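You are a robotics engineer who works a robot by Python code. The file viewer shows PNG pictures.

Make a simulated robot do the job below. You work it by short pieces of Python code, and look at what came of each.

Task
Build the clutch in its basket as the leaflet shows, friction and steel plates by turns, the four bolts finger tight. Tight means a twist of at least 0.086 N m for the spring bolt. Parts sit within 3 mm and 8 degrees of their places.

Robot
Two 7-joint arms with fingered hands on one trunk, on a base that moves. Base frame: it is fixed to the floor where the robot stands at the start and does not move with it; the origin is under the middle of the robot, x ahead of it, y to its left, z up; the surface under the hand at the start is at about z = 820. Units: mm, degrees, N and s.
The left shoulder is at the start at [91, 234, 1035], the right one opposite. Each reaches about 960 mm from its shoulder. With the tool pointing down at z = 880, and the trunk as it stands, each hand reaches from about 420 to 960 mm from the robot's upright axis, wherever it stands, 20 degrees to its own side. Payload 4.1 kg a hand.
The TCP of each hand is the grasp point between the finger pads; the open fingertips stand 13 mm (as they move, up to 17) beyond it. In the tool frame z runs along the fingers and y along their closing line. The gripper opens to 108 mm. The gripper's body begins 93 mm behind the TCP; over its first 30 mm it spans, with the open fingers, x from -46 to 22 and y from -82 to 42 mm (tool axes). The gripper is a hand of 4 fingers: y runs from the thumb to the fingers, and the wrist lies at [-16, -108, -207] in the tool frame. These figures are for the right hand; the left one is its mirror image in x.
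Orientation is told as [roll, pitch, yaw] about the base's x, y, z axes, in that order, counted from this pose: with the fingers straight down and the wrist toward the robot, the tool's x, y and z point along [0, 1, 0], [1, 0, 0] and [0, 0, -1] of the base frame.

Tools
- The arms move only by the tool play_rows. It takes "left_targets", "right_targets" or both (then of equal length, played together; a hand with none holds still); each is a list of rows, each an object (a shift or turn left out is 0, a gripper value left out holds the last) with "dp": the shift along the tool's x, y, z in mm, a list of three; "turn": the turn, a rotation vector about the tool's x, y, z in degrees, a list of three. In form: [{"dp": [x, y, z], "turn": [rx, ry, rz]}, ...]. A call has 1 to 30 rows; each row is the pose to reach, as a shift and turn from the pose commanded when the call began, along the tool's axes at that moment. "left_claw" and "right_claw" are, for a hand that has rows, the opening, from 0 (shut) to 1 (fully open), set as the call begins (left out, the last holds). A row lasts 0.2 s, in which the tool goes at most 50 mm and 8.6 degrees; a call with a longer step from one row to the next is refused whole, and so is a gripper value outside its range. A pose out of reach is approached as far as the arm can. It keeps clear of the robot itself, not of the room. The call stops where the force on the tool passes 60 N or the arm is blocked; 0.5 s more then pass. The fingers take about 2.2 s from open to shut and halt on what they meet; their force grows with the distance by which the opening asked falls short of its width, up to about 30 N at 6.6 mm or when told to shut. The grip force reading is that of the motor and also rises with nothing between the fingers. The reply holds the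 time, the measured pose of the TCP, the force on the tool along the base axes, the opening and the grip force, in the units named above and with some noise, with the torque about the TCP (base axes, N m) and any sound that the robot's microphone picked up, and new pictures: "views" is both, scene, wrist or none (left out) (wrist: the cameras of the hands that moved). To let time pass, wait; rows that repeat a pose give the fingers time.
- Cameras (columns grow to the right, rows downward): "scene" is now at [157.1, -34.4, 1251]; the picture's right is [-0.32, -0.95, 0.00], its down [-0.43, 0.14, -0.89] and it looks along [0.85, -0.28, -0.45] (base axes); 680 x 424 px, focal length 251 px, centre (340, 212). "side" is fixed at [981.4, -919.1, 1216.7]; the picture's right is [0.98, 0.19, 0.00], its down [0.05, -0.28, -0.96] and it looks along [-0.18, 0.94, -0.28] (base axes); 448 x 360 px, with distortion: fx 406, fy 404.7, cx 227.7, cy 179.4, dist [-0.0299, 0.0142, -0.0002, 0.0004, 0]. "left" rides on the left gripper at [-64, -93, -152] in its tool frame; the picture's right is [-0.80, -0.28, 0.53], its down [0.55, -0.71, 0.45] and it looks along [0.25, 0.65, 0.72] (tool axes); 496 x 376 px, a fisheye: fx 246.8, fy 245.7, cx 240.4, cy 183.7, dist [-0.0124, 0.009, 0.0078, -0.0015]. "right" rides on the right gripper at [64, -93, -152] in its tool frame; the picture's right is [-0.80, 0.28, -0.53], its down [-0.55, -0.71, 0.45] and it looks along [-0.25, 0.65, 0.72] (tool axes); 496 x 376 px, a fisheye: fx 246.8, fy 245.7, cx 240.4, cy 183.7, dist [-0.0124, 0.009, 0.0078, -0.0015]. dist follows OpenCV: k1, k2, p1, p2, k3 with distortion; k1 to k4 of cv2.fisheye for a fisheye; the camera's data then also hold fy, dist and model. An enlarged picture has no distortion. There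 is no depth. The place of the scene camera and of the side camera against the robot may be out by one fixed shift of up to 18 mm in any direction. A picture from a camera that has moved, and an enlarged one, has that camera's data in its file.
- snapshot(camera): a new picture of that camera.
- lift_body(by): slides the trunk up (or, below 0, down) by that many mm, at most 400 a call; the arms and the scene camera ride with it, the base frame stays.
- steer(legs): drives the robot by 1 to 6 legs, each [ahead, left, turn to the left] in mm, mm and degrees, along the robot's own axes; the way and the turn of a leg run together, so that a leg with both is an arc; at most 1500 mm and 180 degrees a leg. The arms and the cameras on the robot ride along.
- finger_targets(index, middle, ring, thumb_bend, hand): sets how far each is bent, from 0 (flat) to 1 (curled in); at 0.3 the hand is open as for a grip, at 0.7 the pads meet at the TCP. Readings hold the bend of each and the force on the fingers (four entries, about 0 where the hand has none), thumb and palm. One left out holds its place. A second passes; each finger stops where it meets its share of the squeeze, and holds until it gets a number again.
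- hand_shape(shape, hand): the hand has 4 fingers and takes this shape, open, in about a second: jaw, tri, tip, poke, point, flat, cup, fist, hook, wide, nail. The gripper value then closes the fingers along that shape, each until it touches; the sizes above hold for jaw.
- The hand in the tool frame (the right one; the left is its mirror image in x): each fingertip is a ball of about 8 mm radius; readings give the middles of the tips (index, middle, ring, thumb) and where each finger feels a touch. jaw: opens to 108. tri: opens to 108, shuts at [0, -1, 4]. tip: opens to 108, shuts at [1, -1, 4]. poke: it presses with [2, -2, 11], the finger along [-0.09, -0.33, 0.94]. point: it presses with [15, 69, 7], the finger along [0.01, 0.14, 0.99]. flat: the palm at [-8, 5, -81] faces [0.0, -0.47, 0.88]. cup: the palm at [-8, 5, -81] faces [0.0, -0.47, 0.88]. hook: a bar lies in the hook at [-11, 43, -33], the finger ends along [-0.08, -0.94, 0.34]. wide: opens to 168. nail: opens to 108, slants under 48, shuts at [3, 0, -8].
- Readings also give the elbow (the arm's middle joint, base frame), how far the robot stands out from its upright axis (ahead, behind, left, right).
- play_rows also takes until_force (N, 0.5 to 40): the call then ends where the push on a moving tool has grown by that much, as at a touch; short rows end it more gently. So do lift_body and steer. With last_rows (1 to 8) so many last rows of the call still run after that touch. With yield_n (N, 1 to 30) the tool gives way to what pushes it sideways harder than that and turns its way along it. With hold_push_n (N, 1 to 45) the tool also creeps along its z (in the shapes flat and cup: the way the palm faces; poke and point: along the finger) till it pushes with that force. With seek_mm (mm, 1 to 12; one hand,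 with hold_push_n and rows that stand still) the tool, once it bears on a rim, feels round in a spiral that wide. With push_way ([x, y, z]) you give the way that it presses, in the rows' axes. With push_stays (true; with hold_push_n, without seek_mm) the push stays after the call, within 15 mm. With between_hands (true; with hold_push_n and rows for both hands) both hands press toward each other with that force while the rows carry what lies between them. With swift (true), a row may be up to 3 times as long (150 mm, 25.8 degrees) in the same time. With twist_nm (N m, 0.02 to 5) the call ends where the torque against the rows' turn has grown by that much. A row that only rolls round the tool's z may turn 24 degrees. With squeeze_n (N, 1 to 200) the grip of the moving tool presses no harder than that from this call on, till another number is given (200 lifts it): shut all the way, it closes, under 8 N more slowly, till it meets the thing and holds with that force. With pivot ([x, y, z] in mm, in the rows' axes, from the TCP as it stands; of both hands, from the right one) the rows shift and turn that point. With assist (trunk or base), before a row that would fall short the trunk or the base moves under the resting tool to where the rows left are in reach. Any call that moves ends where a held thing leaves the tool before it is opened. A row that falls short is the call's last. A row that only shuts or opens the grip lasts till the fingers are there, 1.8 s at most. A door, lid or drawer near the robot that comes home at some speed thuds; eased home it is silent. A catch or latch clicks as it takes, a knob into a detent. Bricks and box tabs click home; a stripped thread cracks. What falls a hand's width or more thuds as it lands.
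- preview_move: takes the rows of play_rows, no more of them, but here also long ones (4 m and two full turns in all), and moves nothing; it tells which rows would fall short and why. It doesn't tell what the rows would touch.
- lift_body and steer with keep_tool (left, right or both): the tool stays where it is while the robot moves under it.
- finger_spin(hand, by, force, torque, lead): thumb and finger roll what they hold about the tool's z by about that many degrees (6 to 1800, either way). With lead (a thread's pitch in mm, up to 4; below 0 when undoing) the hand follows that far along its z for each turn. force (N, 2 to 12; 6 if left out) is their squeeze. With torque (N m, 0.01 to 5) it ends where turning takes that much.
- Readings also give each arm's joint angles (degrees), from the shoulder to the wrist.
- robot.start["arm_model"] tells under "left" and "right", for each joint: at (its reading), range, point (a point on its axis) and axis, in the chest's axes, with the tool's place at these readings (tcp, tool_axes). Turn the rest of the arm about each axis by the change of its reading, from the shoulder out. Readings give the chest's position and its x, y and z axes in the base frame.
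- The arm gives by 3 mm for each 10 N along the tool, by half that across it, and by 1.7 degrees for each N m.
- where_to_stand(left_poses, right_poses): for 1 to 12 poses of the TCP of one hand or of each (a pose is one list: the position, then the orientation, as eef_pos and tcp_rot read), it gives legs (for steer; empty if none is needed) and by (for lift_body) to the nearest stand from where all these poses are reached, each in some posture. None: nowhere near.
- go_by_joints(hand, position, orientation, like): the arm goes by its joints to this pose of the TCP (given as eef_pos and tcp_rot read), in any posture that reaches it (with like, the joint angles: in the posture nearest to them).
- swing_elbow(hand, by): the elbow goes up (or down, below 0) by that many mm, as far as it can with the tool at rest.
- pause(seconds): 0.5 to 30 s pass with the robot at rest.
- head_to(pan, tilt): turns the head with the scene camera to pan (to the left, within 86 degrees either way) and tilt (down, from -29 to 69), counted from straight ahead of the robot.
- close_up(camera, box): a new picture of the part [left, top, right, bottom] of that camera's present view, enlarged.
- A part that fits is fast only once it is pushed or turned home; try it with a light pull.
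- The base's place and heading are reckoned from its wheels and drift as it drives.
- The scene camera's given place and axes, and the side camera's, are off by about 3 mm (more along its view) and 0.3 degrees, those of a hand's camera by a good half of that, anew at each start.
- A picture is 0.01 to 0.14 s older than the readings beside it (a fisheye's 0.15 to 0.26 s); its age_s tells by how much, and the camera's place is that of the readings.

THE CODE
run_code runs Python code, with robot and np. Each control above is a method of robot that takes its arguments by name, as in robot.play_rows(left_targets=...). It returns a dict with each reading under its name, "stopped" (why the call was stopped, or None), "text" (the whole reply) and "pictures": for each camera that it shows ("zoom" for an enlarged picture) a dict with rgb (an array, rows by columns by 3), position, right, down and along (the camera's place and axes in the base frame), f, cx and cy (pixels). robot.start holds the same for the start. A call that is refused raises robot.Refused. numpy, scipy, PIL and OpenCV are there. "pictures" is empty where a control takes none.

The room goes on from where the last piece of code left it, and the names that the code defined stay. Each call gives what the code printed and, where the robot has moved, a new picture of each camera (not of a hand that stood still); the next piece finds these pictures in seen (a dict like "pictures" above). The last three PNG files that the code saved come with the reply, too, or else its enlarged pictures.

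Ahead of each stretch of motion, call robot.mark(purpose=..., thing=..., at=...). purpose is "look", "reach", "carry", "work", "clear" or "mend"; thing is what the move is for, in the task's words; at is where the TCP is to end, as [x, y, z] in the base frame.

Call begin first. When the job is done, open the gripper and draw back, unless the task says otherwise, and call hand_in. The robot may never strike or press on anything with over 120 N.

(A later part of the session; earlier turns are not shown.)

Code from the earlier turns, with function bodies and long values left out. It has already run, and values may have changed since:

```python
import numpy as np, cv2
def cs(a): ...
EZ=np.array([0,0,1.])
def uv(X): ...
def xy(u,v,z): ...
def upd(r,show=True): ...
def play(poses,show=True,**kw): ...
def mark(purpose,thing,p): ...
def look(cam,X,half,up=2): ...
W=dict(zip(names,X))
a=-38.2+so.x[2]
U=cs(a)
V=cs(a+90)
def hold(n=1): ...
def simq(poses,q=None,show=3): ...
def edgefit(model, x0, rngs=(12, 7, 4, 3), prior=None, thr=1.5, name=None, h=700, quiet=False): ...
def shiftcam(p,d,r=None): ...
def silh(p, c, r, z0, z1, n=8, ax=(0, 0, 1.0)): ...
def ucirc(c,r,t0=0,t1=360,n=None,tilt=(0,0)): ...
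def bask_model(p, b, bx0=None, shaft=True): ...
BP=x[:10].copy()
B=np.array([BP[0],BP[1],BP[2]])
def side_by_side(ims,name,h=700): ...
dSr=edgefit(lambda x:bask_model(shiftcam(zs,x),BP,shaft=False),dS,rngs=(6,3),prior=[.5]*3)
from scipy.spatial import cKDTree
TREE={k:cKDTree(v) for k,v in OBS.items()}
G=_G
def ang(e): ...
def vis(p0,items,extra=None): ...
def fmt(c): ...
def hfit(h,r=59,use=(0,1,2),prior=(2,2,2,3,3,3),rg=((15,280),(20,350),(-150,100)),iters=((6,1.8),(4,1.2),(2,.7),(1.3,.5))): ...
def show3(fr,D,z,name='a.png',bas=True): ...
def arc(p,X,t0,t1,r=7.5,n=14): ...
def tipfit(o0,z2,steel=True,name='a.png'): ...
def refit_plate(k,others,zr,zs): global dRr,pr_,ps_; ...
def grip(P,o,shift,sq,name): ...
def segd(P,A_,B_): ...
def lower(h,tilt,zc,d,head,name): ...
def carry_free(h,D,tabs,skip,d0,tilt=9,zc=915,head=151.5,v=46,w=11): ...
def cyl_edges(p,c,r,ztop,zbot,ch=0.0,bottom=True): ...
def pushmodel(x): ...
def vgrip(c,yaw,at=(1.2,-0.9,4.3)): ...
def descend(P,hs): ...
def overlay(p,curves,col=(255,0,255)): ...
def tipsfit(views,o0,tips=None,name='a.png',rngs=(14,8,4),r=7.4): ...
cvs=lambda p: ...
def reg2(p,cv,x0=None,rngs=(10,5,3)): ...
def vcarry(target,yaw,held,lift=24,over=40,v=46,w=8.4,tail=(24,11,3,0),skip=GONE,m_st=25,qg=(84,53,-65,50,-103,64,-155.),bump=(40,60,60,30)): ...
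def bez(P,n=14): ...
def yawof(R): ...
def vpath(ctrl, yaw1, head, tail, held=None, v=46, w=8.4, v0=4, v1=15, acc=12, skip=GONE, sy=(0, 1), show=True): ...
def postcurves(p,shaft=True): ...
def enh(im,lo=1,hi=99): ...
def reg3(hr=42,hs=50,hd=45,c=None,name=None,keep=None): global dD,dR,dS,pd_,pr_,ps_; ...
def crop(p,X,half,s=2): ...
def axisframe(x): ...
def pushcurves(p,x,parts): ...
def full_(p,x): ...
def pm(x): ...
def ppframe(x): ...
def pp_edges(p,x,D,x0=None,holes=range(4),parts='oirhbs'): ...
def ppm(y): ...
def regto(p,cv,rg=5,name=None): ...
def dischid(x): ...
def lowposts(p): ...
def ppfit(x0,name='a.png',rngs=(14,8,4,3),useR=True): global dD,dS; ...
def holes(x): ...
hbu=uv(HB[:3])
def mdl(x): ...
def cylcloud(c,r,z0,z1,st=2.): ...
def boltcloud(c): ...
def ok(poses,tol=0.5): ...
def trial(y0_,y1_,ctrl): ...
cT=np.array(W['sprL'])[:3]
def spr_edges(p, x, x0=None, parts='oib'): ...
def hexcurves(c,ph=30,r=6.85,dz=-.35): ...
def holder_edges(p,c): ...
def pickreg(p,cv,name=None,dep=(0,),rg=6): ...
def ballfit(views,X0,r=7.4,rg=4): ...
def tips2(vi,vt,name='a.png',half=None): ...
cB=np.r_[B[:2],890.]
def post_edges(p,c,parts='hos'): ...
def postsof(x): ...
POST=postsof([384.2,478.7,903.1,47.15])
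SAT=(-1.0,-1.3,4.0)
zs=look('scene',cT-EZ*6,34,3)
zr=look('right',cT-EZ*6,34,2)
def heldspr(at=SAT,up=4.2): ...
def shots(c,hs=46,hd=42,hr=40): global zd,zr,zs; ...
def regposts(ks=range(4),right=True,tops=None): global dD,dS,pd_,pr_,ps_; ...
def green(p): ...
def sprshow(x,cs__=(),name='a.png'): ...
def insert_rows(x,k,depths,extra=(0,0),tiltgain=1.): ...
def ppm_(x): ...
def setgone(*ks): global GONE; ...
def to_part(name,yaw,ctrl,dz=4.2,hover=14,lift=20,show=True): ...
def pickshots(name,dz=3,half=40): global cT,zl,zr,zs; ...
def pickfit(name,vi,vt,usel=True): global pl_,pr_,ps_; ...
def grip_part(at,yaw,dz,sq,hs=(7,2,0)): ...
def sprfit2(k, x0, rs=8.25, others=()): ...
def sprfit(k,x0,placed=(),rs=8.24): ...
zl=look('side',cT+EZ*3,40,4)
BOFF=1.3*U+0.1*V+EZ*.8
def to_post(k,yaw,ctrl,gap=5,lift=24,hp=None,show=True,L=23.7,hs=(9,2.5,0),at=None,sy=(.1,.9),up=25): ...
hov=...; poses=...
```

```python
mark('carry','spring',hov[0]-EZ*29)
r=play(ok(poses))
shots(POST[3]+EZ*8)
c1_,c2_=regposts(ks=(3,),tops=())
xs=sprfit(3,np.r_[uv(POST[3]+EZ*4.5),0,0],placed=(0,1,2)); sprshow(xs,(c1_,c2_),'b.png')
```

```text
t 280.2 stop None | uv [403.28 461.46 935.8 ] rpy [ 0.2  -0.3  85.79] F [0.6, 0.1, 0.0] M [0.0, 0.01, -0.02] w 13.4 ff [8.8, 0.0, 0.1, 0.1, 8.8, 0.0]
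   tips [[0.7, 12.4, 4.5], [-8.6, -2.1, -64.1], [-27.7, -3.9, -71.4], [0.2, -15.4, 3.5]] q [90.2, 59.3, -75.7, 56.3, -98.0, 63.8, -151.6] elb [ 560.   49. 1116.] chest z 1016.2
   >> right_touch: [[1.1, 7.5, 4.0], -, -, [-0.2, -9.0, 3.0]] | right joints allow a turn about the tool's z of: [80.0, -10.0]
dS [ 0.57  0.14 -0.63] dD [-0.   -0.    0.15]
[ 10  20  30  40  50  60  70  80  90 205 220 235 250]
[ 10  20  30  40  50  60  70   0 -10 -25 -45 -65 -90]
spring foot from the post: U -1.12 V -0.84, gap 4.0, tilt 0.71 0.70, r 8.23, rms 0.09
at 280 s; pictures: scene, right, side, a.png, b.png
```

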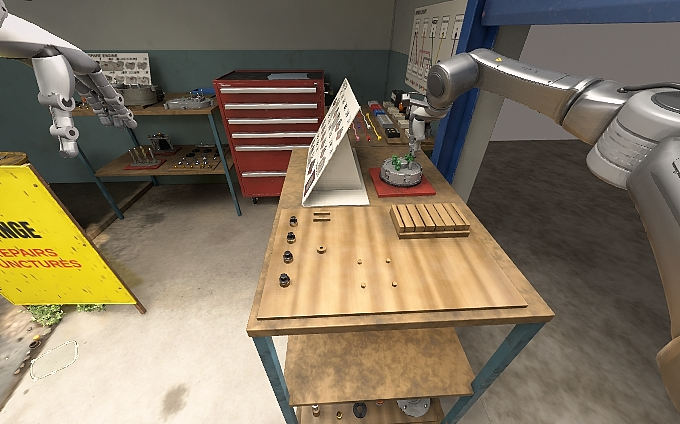

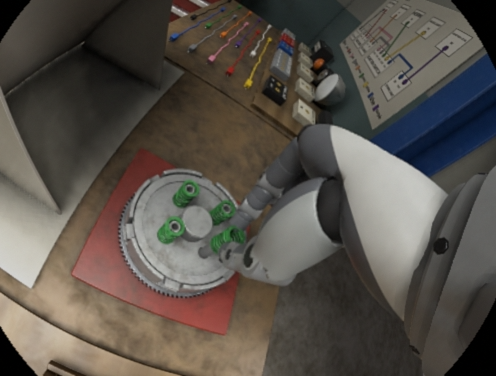

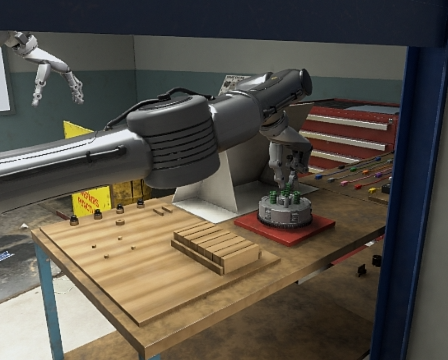

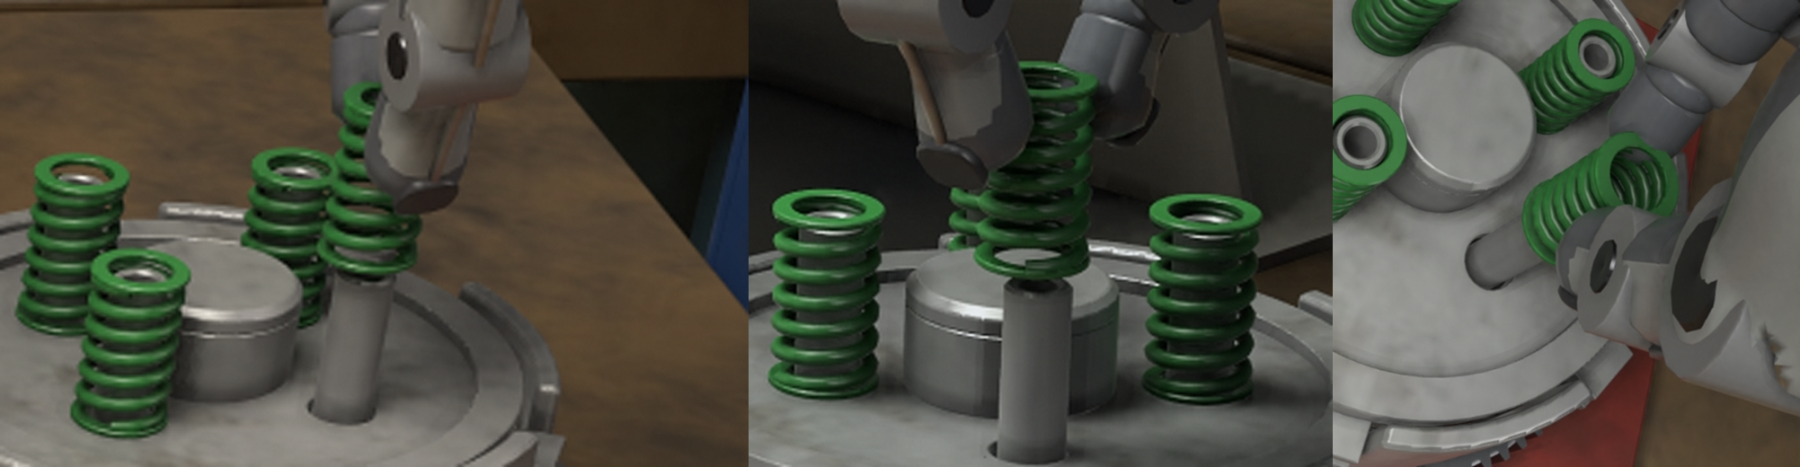

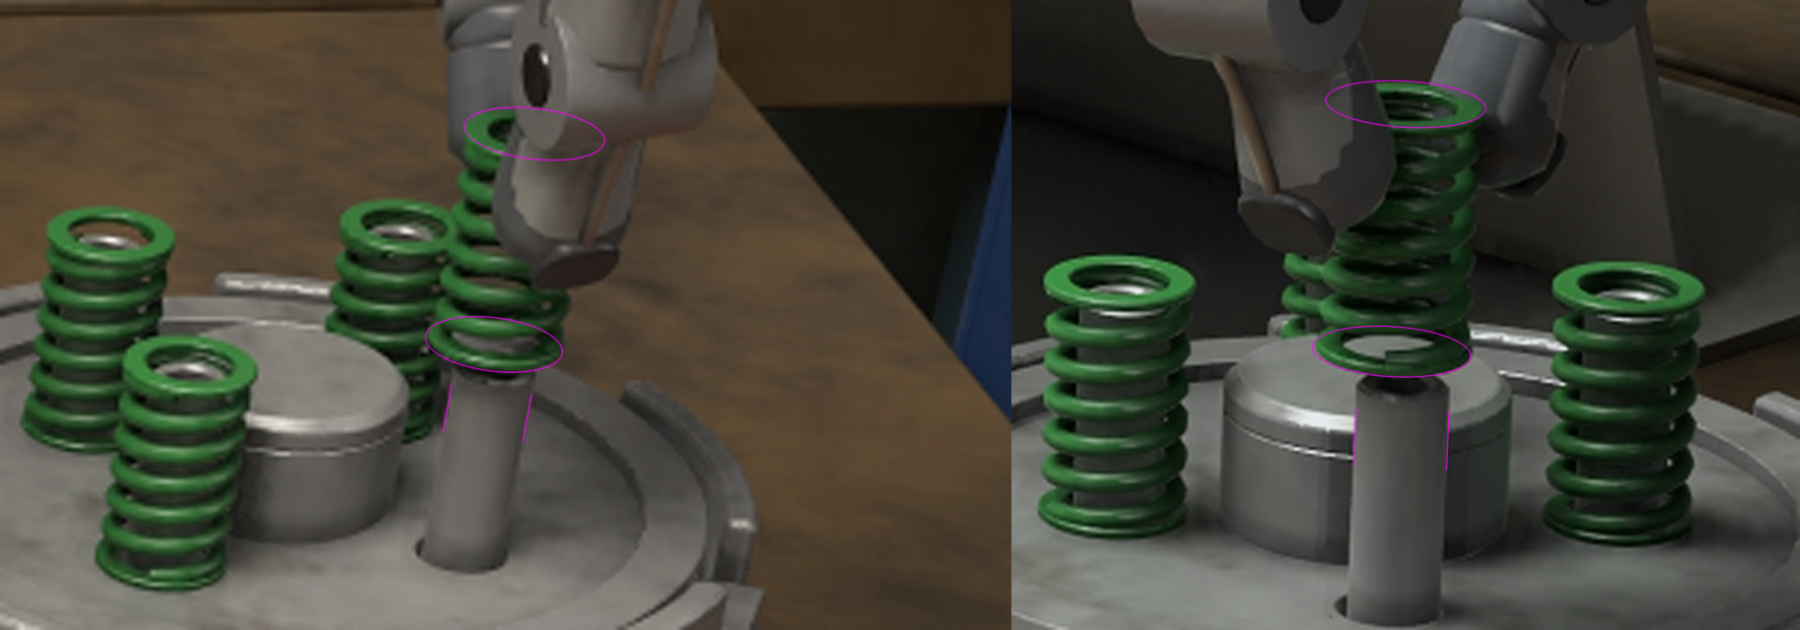

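```python
rows=ok(insert_rows(xs,3,(-1.8,-.3,1.5,5,10,15,19.5,22.5,23.8),extra=(.15,-.1)))
r=play(rows,until_force=3)
print(uv(G.cmd[0]),uv(rows[-1][0]))
shots(POST[3]-EZ*8)
ims=[]
for k in ('b1','b2','b3','b4'): ims.append(look('side',np.array(W[k])[:3]-EZ*10,17,6)['rgb'])
side_by_side(ims,'b.png',360)
```

```text
t 282.6 stop None | uv [404.81 462.74 907.7 ] rpy [-0.6  -0.7  85.79] F [0.2, 1.2, 0.5] M [0.01, 0.01, 0.01] w 13.4 ff [8.8, 0.1, 0.1, 0.1, 8.8, 0.0]
   tips [[0.7, 12.4, 4.5], [-8.6, -2.1, -64.1], [-27.7, -3.9, -71.4], [0.2, -15.4, 3.5]] q [88.3, 59.3, -76.5, 58.0, -99.7, 61.5, -149.7] elb [ 562.   52. 1106.] chest z 1016.2
   >> right_touch: [[1.0, 8.3, 4.3], -, -, [-0.3, -9.4, 2.8]] | right joints allow a turn about the tool's z of: [80.0, -10.0]
[406.03 461.51 908.87] [406.03 461.51 908.87]
at 283 s; pictures: scene, right, side, a.png, b.png
```

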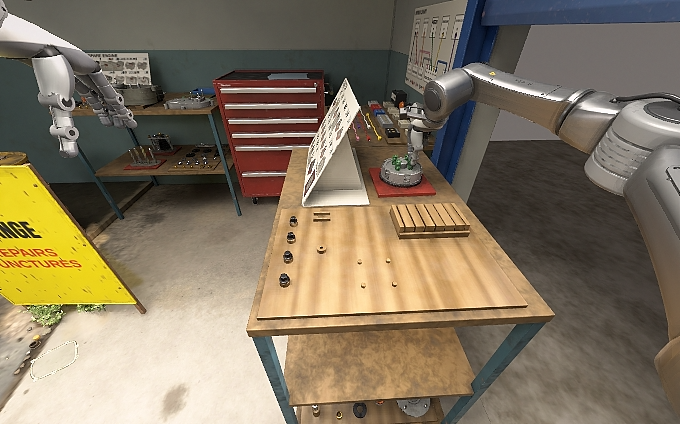

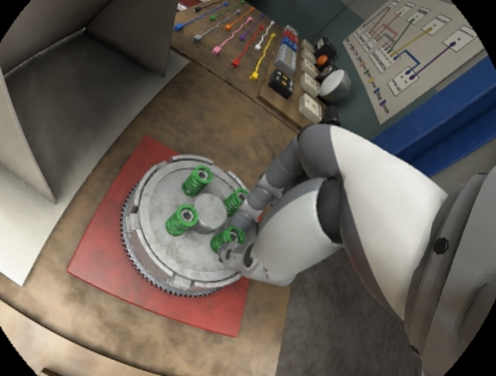

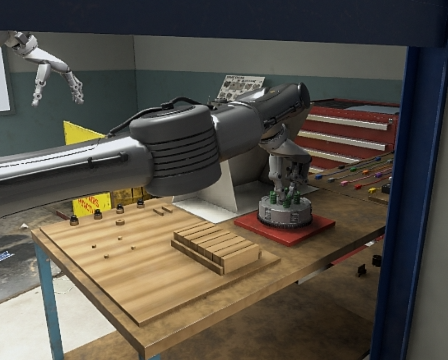

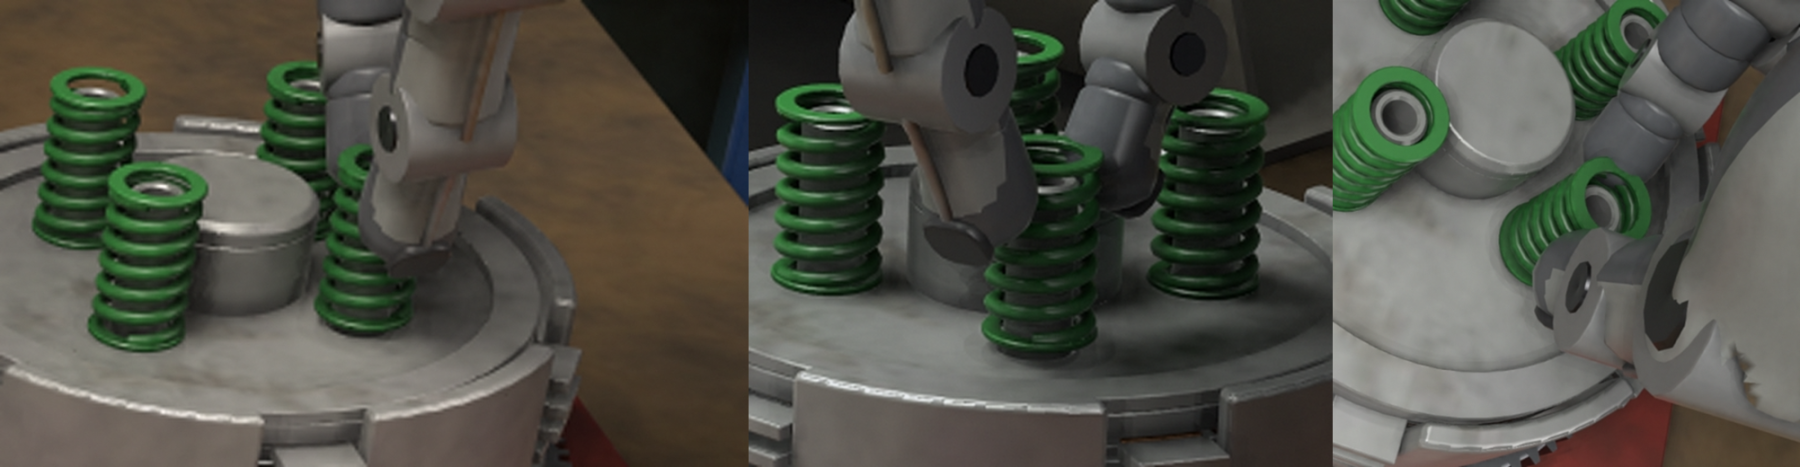

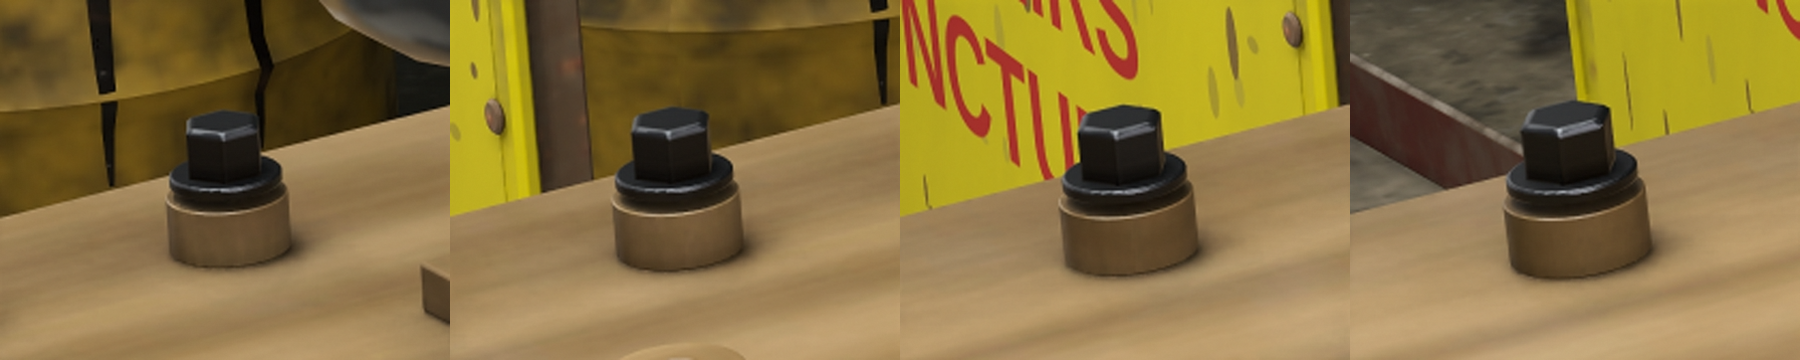

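```python
cb=np.array(W['b3'])[:3]
z1=shiftcam(look('scene',cb-EZ*10,17,3),dSr); z2=look('side',cb-EZ*10,17,4)
def bolt_edges(p,x,x0=None):
    # x: u,v,ztop,phase,flange top depth,flange radius, flange thickness, holder top z
    c=xy(x[0],x[1],x[2]); A0=ang(p['position']-c); out=[]
    vs=[c+6.93*cs(a+x[3]+60*k) for k in range(7)]
    for k in range(6):
        nrm=(x[3]+60*k+30-A0+180)%360-180
        if abs(nrm)>110: out.append(np.linspace(vs[k]*.85+vs[k+1]*.15,vs[k]*.15+vs[k+1]*.85,6)-EZ*.3)
        if abs(nrm)<65: out.append(np.linspace(vs[k]*.85+vs[k+1]*.15,vs[k]*.15+vs[k+1]*.85,6)-EZ*x[4])
    out+=[ucirc(c-EZ*(x[4]+.3),x[5]-.2,A0+s_*80,A0+s_*115,6) for s_ in (-1,1)]
    out+=[ucirc(c-EZ*(x[4]+x[6]),x[5]-.1,A0-60,A0+60,12),ucirc(np.r_[c[:2],x[7]],10.5,A0-70,A0+70,12),ucirc(np.r_[c[:2],829.6],10.5,A0-70,A0+70,12)]
    return out
xb=np.r_[uv(cb),30,10,9.7,2.8,839.6]
def gam(p,g=.55):
    q=dict(p); q['rgb']=(255*(p['rgb']/255.)**g).astype(np.uint8); return q
side_by_side([overlay(gam(p),bolt_edges(p,xb)) for p in (z1,z2)],'a.png',700)
side_by_side([gam(p)['rgb'] for p in (z1,z2)],'b.png',700)
```

```text
at 283 s; pictures: a.png, b.png
```

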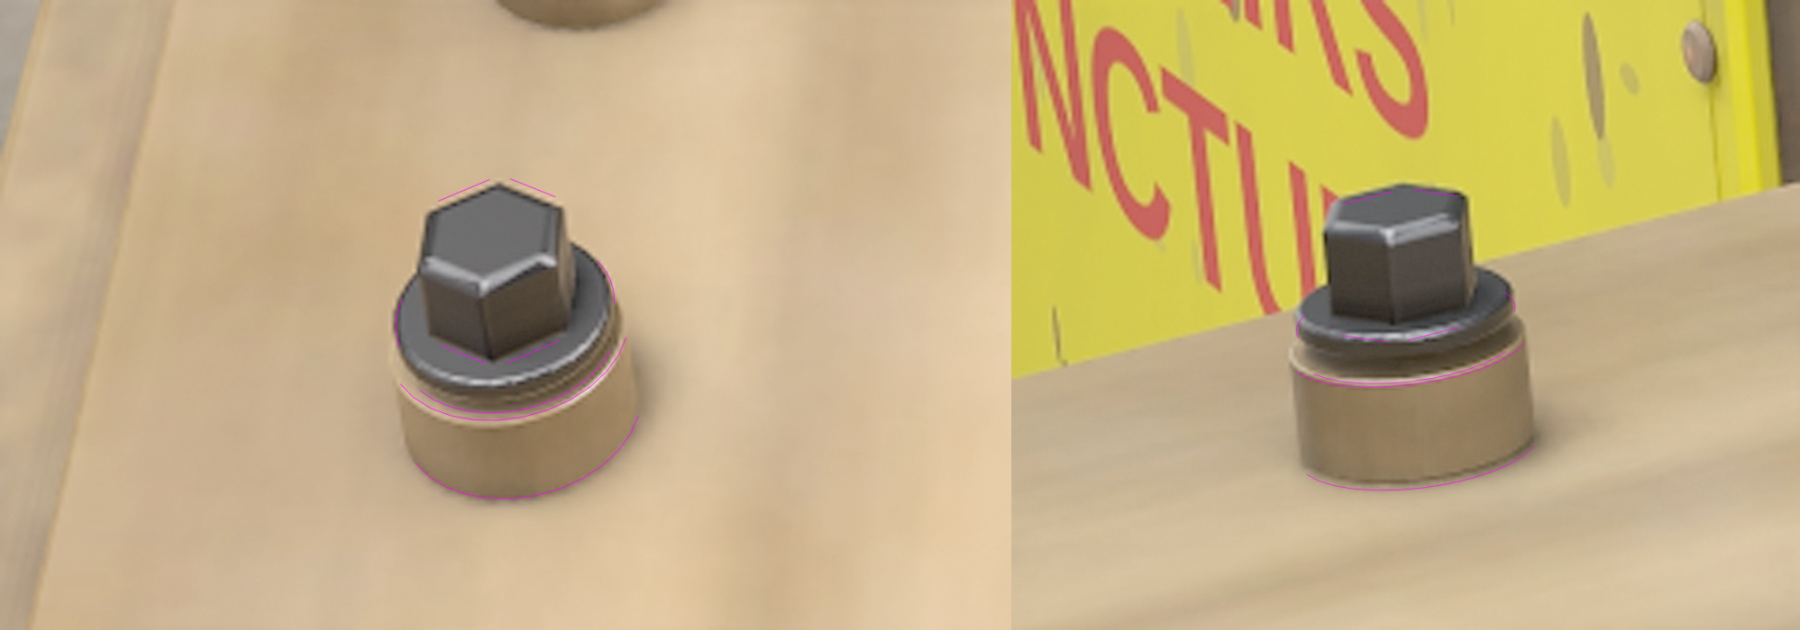

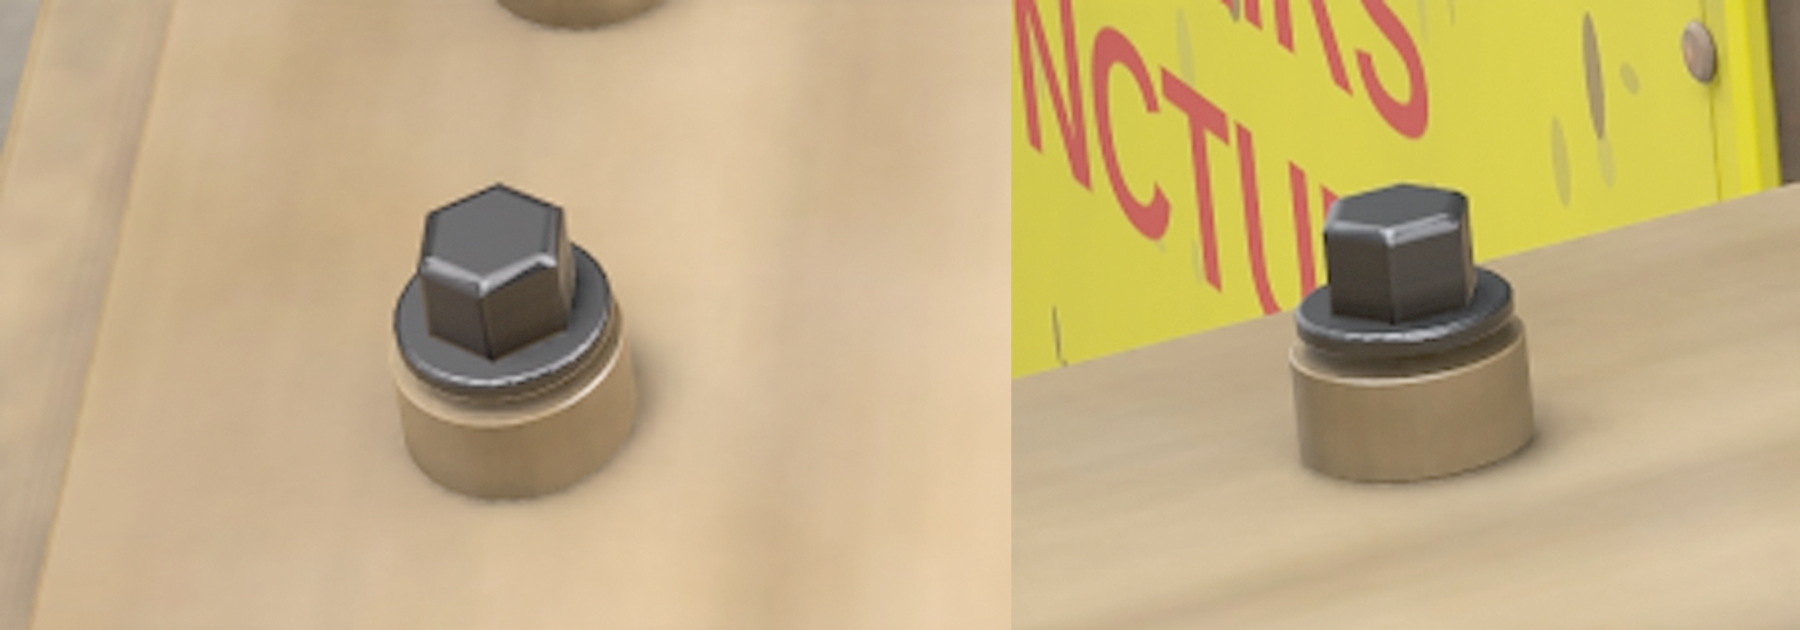

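```python
TREE['post3']=cKDTree(cylcloud(POST[3],8.3,878,906))
SAT=(-0.7,-0.5,5.0)
for ctrl in ([xy(380,330,945),xy(230,210,915)],[xy(360,340,940),xy(200,230,905)]):
    poses,PG=to_part('b1',120,ctrl,dz=3.3,hover=13); print([o_[0][6].round().item() for o_ in simq(poses,show=0)])
```

```text
15 {'ha/door': (26.7, 5.5), 'ha/table': (26.6, 13.5), 'ha/basket': (22.9, 1.0), 'ha/b1': (4.0, 13.5), 'ha/post0': (31.7, 1.0), 'ha/post2': (31.2, 1.5), 'ha/post3': (19.9, 1.0), 'ha/boss': (32.7, 1.0)} end q [  94.   42.  -77.   88. -106.   62. -132.] max err 0.0 elb z 1137.0
[[406, 462, 920], [403, 453, 938], [390, 422, 943], [367, 386, 943], [339, 353, 939], [306, 324, 935], [269, 300, 929], [230, 281, 924], [188, 268, 918], [145, 261, 911], [104, 260, 902], [75, 264, 892], [63, 267, 878], [63, 267, 870], [63, 267, 867]]
[-152.0, -152.0, -145.0, -139.0, -136.0, -135.0, -135.0, -136.0, -136.0, -136.0, -135.0, -134.0, -133.0, -133.0, -132.0]
15 {'ha/leaflet': (24.8, 8.0), 'ha/door': (31.1, 5.0), 'ha/table': (26.6, 13.5), 'ha/basket': (22.2, 1.0), 'ha/b1': (4.0, 13.5), 'ha/post0': (30.1, 1.0), 'ha/post2': (28.3, 1.5), 'ha/post3': (19.2, 1.0), 'ha/boss': (31.6, 1.0)} end q [  94.   42.  -77.   88. -106.   62. -132.] max err 0.0 elb z 1134.0
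[[406, 462, 920], [403, 454, 938], [386, 427, 942], [360, 395, 940], [330, 364, 936], [297, 337, 931], [261, 314, 926], [223, 294, 920], [183, 279, 915], [142, 269, 909], [103, 264, 902], [74, 265, 892], [63, 267, 878], [63, 267, 870], [63, 267, 867]]
[-152.0, -152.0, -145.0, -139.0, -136.0, -135.0, -136.0, -137.0, -138.0, -137.0, -136.0, -134.0, -133.0, -133.0, -132.0]
at 283 s; pictures: none, as the robot has not moved
```

```python
poses,PG=to_part('b1',120,[xy(375,330,942),xy(225,215,910)],dz=3.3,hover=13,show=False); ok(poses)
mark('clear','spring',G.cmd[0])
r=play(hold(2),right_claw=0.21)
mark('reach','spring bolt',PG[0])
r=play(poses)
r=robot.pause(seconds=0.5); upd(r)
pickshots('b1',3,34); zd=look('side',cT+EZ*3,34,4)
side_by_side([z_['rgb'] for z_ in (zs,zr,zl,zd)],'a.png',420)
side_by_side([look('scene',cB,62,2)['rgb'],look('side',cB,62,2.5)['rgb']],'b.png',620)
```

```text
15 {'ha/leaflet': (34.1, 8.0), 'ha/door': (27.9, 5.5), 'ha/table': (26.6, 13.5), 'ha/basket': (22.6, 1.0), 'ha/b1': (4.0, 13.5), 'ha/post0': (31.3, 1.0), 'ha/post2': (30.3, 1.5), 'ha/post3': (19.6, 1.0), 'ha/boss': (32.3, 1.0)} end q [  94.   42.  -77.   88. -106.   62. -132.] max err 0.0 elb z 1136.0
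t 284.3 stop None | uv [404.81 462.74 907.8 ] rpy [-0.6  -0.7  85.79] F [-0.3, -0.5, 0.3] M [-0.05, -0.02, -0.01] w 23.0 ff [0.0, 0.0, 0.0, 0.0, 0.0, 0.0]
   tips [[-0.3, 19.1, 3.1], [-8.8, -3.7, -56.0], [-26.3, -7.9, -61.1], [-1.3, -19.3, 3.4]] q [88.3, 59.3, -76.5, 58.0, -99.7, 61.5, -149.7] elb [ 562.   52. 1106.] chest z 1016.2
   >> right_mean force: [-0.06, -0.12, -0.05] | right joints allow a turn about the tool's z of: [80.0, -10.0]
t 288.4 stop None | uv [ 60.36 266.5  865.  ] rpy [ -0.2   -0.2  120.09] F [0.0, 0.1, 0.0] M [-0.03, 0.0, 0.05] w 23.0 ff [0.0, 0.0, 0.0, 0.0, 0.0, 0.1]
   tips [[-0.3, 19.1, 3.1], [-9.7, -4.0, -51.0], [-27.1, -7.5, -60.1], [-1.3, -19.3, 3.4]] q [93.6, 41.6, -77.3, 89.2, -107.1, 61.6, -131.5] elb [ 449.   99. 1107.] chest z 1019.1
   >> right joints allow a turn about the tool's z of: [140.0, -20.0]
t 288.9 stop None | uv [ 60.52 266.62 865.  ] rpy [ -0.2   -0.1  120.09] F [-0.4, -0.3, 0.3] M [0.01, -0.01, 0.01] w 23.0 ff [0.1, 0.1, 0.0, 0.0, 0.1, 0.1]
   tips [[-0.3, 19.1, 3.1], [-9.7, -4.0, -51.0], [-27.1, -7.5, -60.1], [-1.3, -19.3, 3.4]] q [93.6, 41.6, -77.3, 89.2, -107.1, 61.6, -131.5] elb [ 449.   99. 1107.] chest z 1019.1
   >> right_mean force: [-0.03, -0.09, -0.15]
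at 289 s; pictures: scene, right, side, a.png, b.png
```

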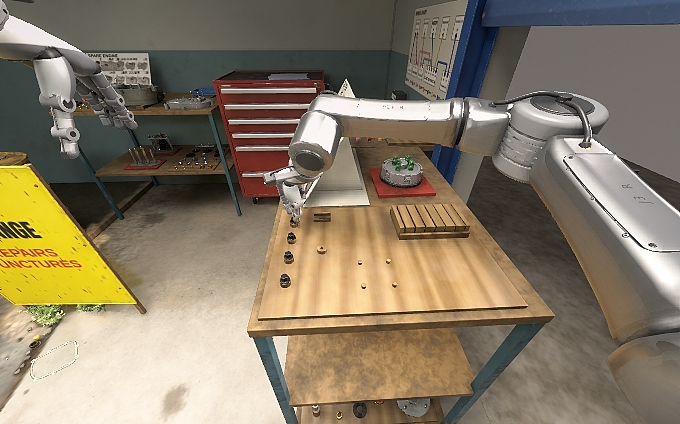

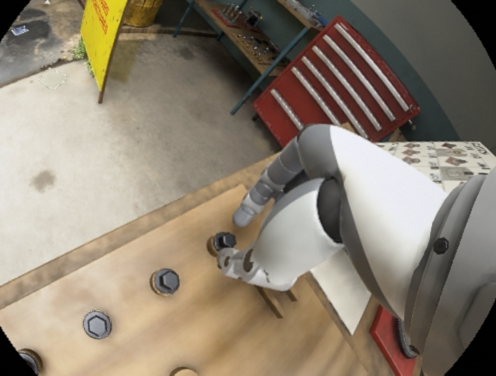

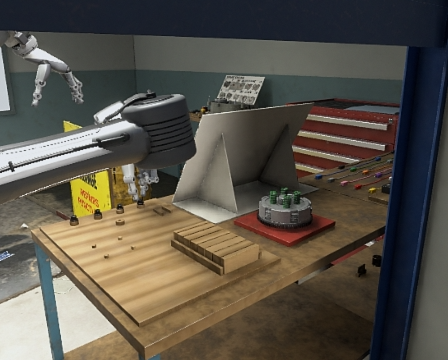

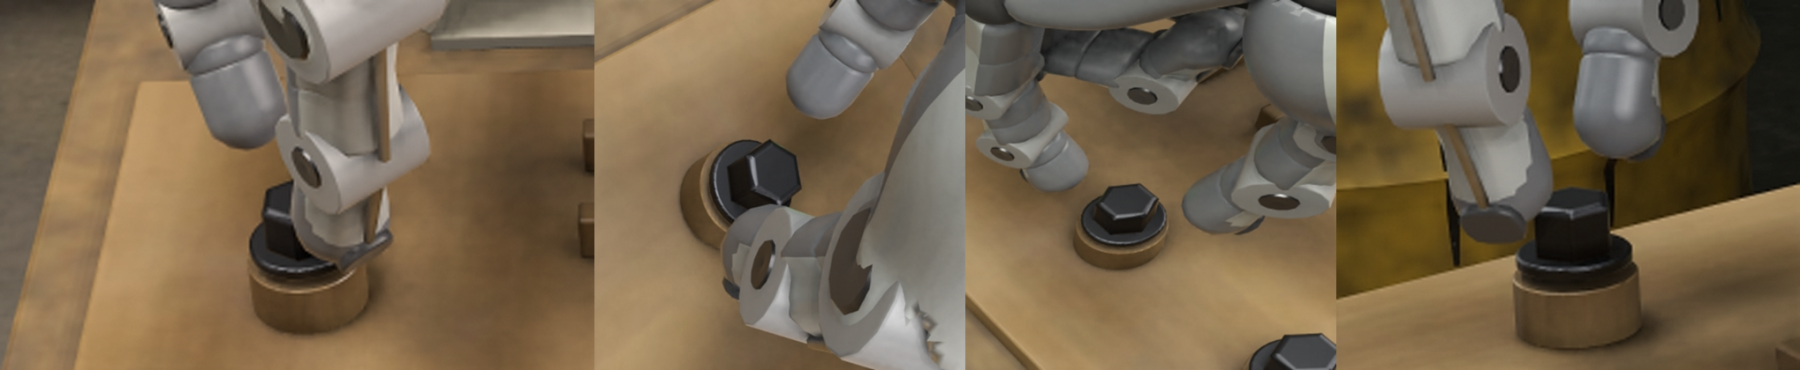

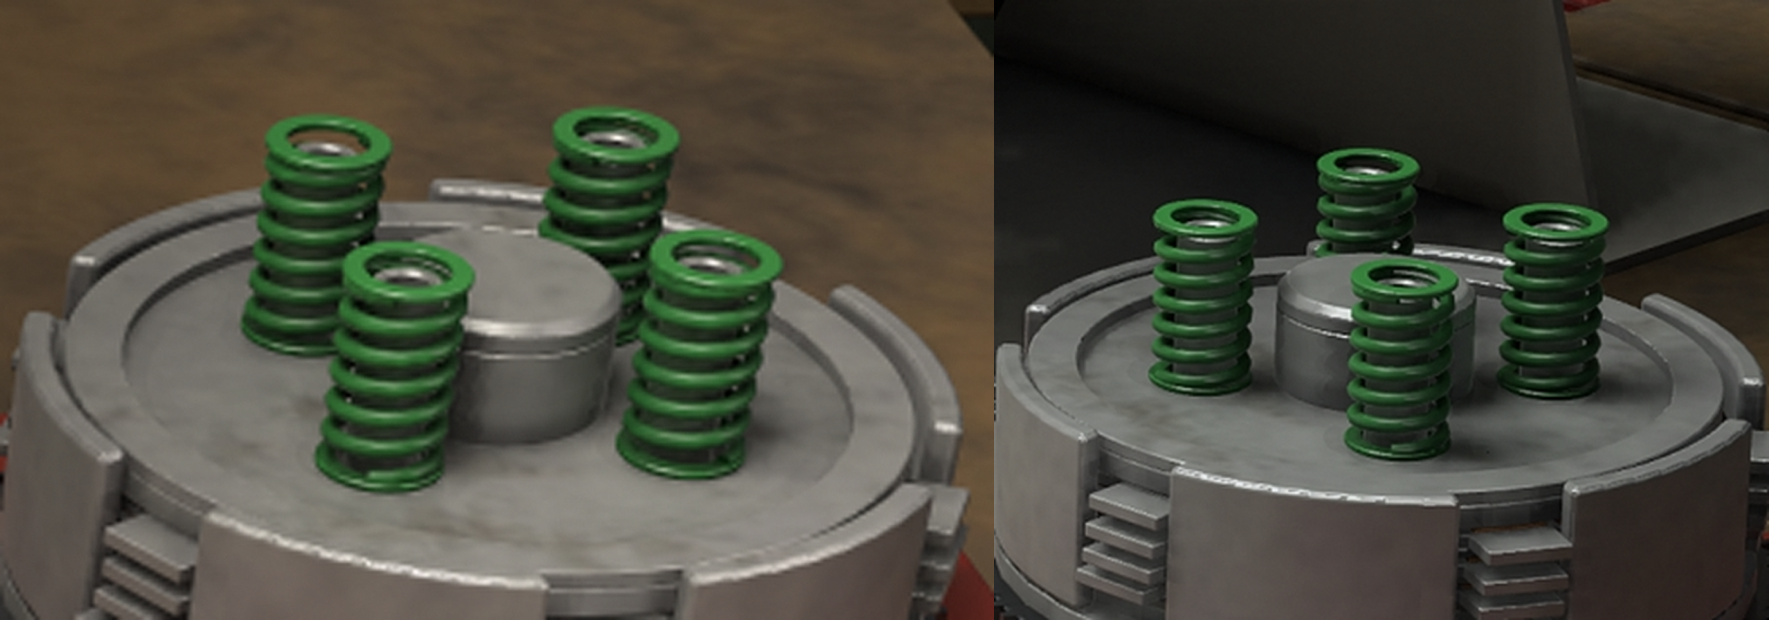

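```python
def boltcv(p,c,ph=30,holder=True):
    A0=ang(p['position']-c); out=[]; vs=[c+6.6*cs(a+ph+60*k) for k in range(7)]
    for k in range(6):
        nrm=(ph+60*k+30-A0+180)%360-180
        if abs(nrm)>100: out.append(np.linspace(vs[k]*.85+vs[k+1]*.15,vs[k]*.15+vs[k+1]*.85,6)-EZ*.25)
    out+=[ucirc(c-EZ*9.3,9.6,A0+s_*80,A0+s_*120,6) for s_ in (-1,1)]
    if holder: out+=[ucirc(np.r_[c[:2],829.6],10.5,A0+t,A0+t+35,6) for t in (-70,-35,0,35)]+silh(p,np.r_[c[:2],0],10.5,830.5,838.5,6)
    return out
def boltpickfit(vi,vt,cams='rsld'):
    d_={}; ims_=[]
    for k,p,rg,dep in (('r',zr,6,(-3,0,3)),('s',zs,2.5,(0,)),('l',zl,8,(0,)),('d',zd,2.5,(0,))):
        if k not in cams or p is None: continue
        p=gam(p,.7); cv=boltcv(p,cT); d_[k]=pickreg(p,cv,rg=rg,dep=dep); ims_.append(overlay(d_[k],cv))
    side_by_side(ims_,'b.png',420)
    return tips2([(d_[k],t0,t1) for k,t0,t1 in vi],[(d_[k],t0,t1) for k,t0,t1 in vt],half=G.r['right_grip_width']/2+7.3)
Xi,Xt,m_=boltpickfit([('r',50,200),('s',50,170),('l',-20,130),('d',60,175)],[('r',190,280),('s',100,170),('l',100,250),('d',-20,50)])
```

```text
gsearch [ 0.74 -0.25  1.    0.  ] next [ 0.67  0.   -0.25 -3.  ]
reg [-0.12 -1.01 -0.67] in cam axes [-0.64  1.02 -0.18]
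gsearch [0.61 0.   0.   0.  ] next [ 0.38 -1.    0.5   0.  ]
reg [-0.14 -0.04 -0.17] in cam axes [-0.08  0.21 -0.  ]
gsearch [ 0.81  1.25 -0.25  0.  ] next [ 0.62  0.25 -0.75  0.  ]
reg [ 0.65 -0.97 -0.52] in cam axes [ 1.26 -0.01 -0.2 ]
gsearch [0.73 0.   0.75 0.  ] next [ 0.46 -1.25  0.5   0.  ]
reg [ 0.17 -0.21 -0.66] in cam axes [ 0.13  0.71 -0.04]
ball miss [np.float64(0.31), np.float64(0.32), np.float64(0.43), np.float64(0.26)] tool [ 0.1  17.62  6.07]
ball miss [np.float64(0.4), np.float64(0.84), np.float64(0.59), np.float64(1.1)] tool [ -0.39 -19.5    5.78]
middle in commanded tool axes [-0.14 -0.94  5.92]
at 289 s; pictures: b.png, a.png
```

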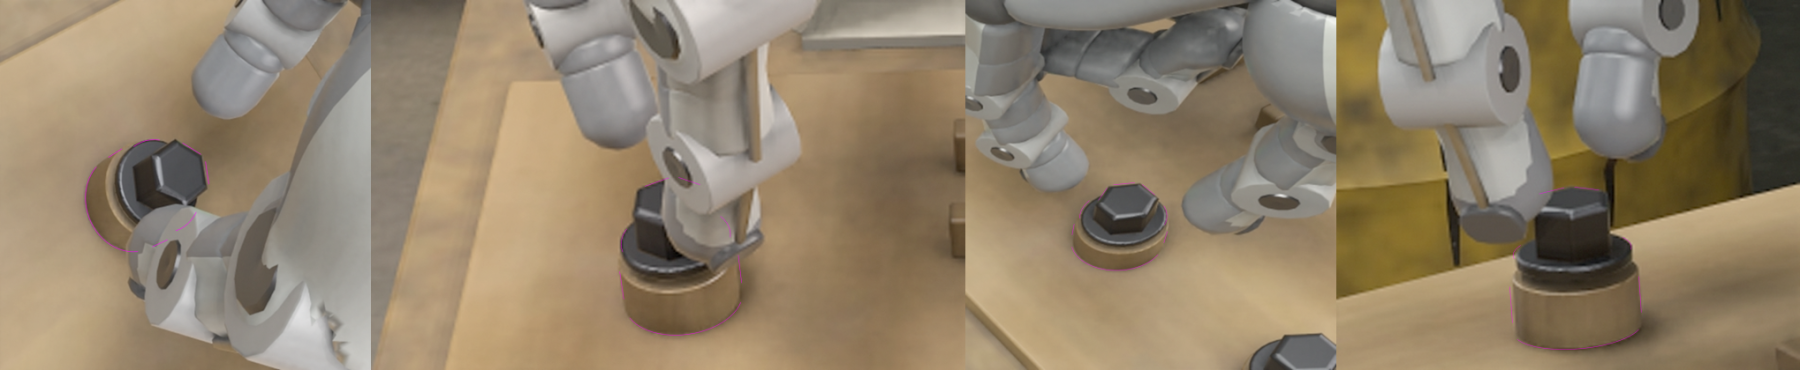

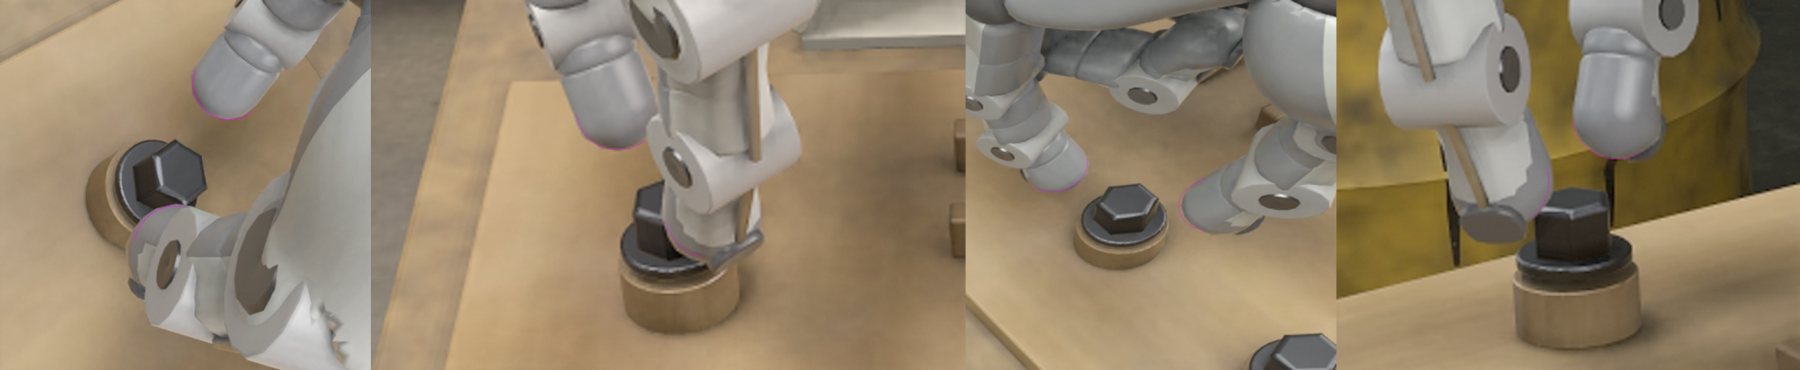

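```python
zs=look('scene',cB,72,2); zd=look('side',cB,70,2.5)
cvb=[vis(p,bask_model(p,BP,shaft=False),dischid([hbu[0],hbu[1],874,46.8,0,0])) for p in (zs,zd)]
dS=edgefit(lambda x:[(shiftcam(zs,x),c) for c in cvb[0]],[.6,.15,-.6],rngs=(6,4,3),prior=[.5]*3,quiet=True); dD=edgefit(lambda x:[(shiftcam(zd,x),c) for c in cvb[1]],[0,0,0],rngs=(6,4,3),prior=[.5]*3,quiet=True)
print(dS.round(2),dD.round(2))
def ringcv(p,c,parts='oi'):
    A0=ang(p['position']-c); out=[]
    if 'o' in parts: out+=[ucirc(c,8.24,A0+t,A0+t+40,7) for t in range(80,280,40)]
    if 'i' in parts: out+=[ucirc(c,5.7,A0+t,A0+t+40,6) for t in (-60,-20,20)]
    return out
RING=[]; ims=[]
z1=shiftcam(look('scene',np.r_[B[:2],900],42,2),dS); z2=shiftcam(look('side',np.r_[B[:2],900],42,2.5),dD); g1,g2=green(z1),green(z2)
for k in range(4):
    x_=edgefit(lambda x:[(p,c) for p in (z1,z2) for c in ringcv(p,xy(*x))],uv(POST[k])+[0,0,2.8],rngs=(12,7,4,3),quiet=True); RING.append(xy(*x_)); print(k,(x_-uv(POST[k])).round(2))
side_by_side([overlay(p,[c for q in RING for c in ringcv(p,q)]+[ucirc(q,4.6,0,360,30) for q in POST]) for p in (z1,z2)],'b.png',640)
r=grip_part((0.2,-0.9,5.9),120,3.3,10)
pickshots('b1',-4,26); zd=look('side',cT-EZ*4,26,4)
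side_by_side([z_['rgb'] for z_ in (zs,zr,zl,zd)],'a.png',420)
```

```text
[ 0.72  0.33 -0.6 ] [-0.04  0.08  0.13]
0 [ 0.13 -0.51  2.69]
1 [0.42 0.2  2.75]
2 [-0.12 -0.4   2.83]
3 [0.96 0.16 2.66]
t 292.0 stop None | uv [ 62.28 270.44 854.  ] rpy [ -0.2   -0.2  120.09] F [0.8, 1.6, 0.9] M [0.03, -0.02, -0.03] w 7.2 ff [10.9, 0.0, 0.0, 0.0, 8.2, 0.0]
   tips [[2.0, 10.5, 4.2], [-8.5, -3.9, -61.7], [-26.2, -6.4, -69.7], [-1.1, -12.1, 2.7]] q [92.7, 41.4, -77.8, 89.2, -108.1, 60.8, -131.1] elb [ 452.   98. 1099.] chest z 1019.1
   >> right_mean force: [0.27, 1.21, 0.3] | right_touch: [[1.8, 4.7, 4.6], -, -, [0.6, -6.8, 2.7]] | right joints allow a turn about the tool's z of: [140.0, -20.0]
at 292 s; pictures: scene, right, side, b.png, a.png
```

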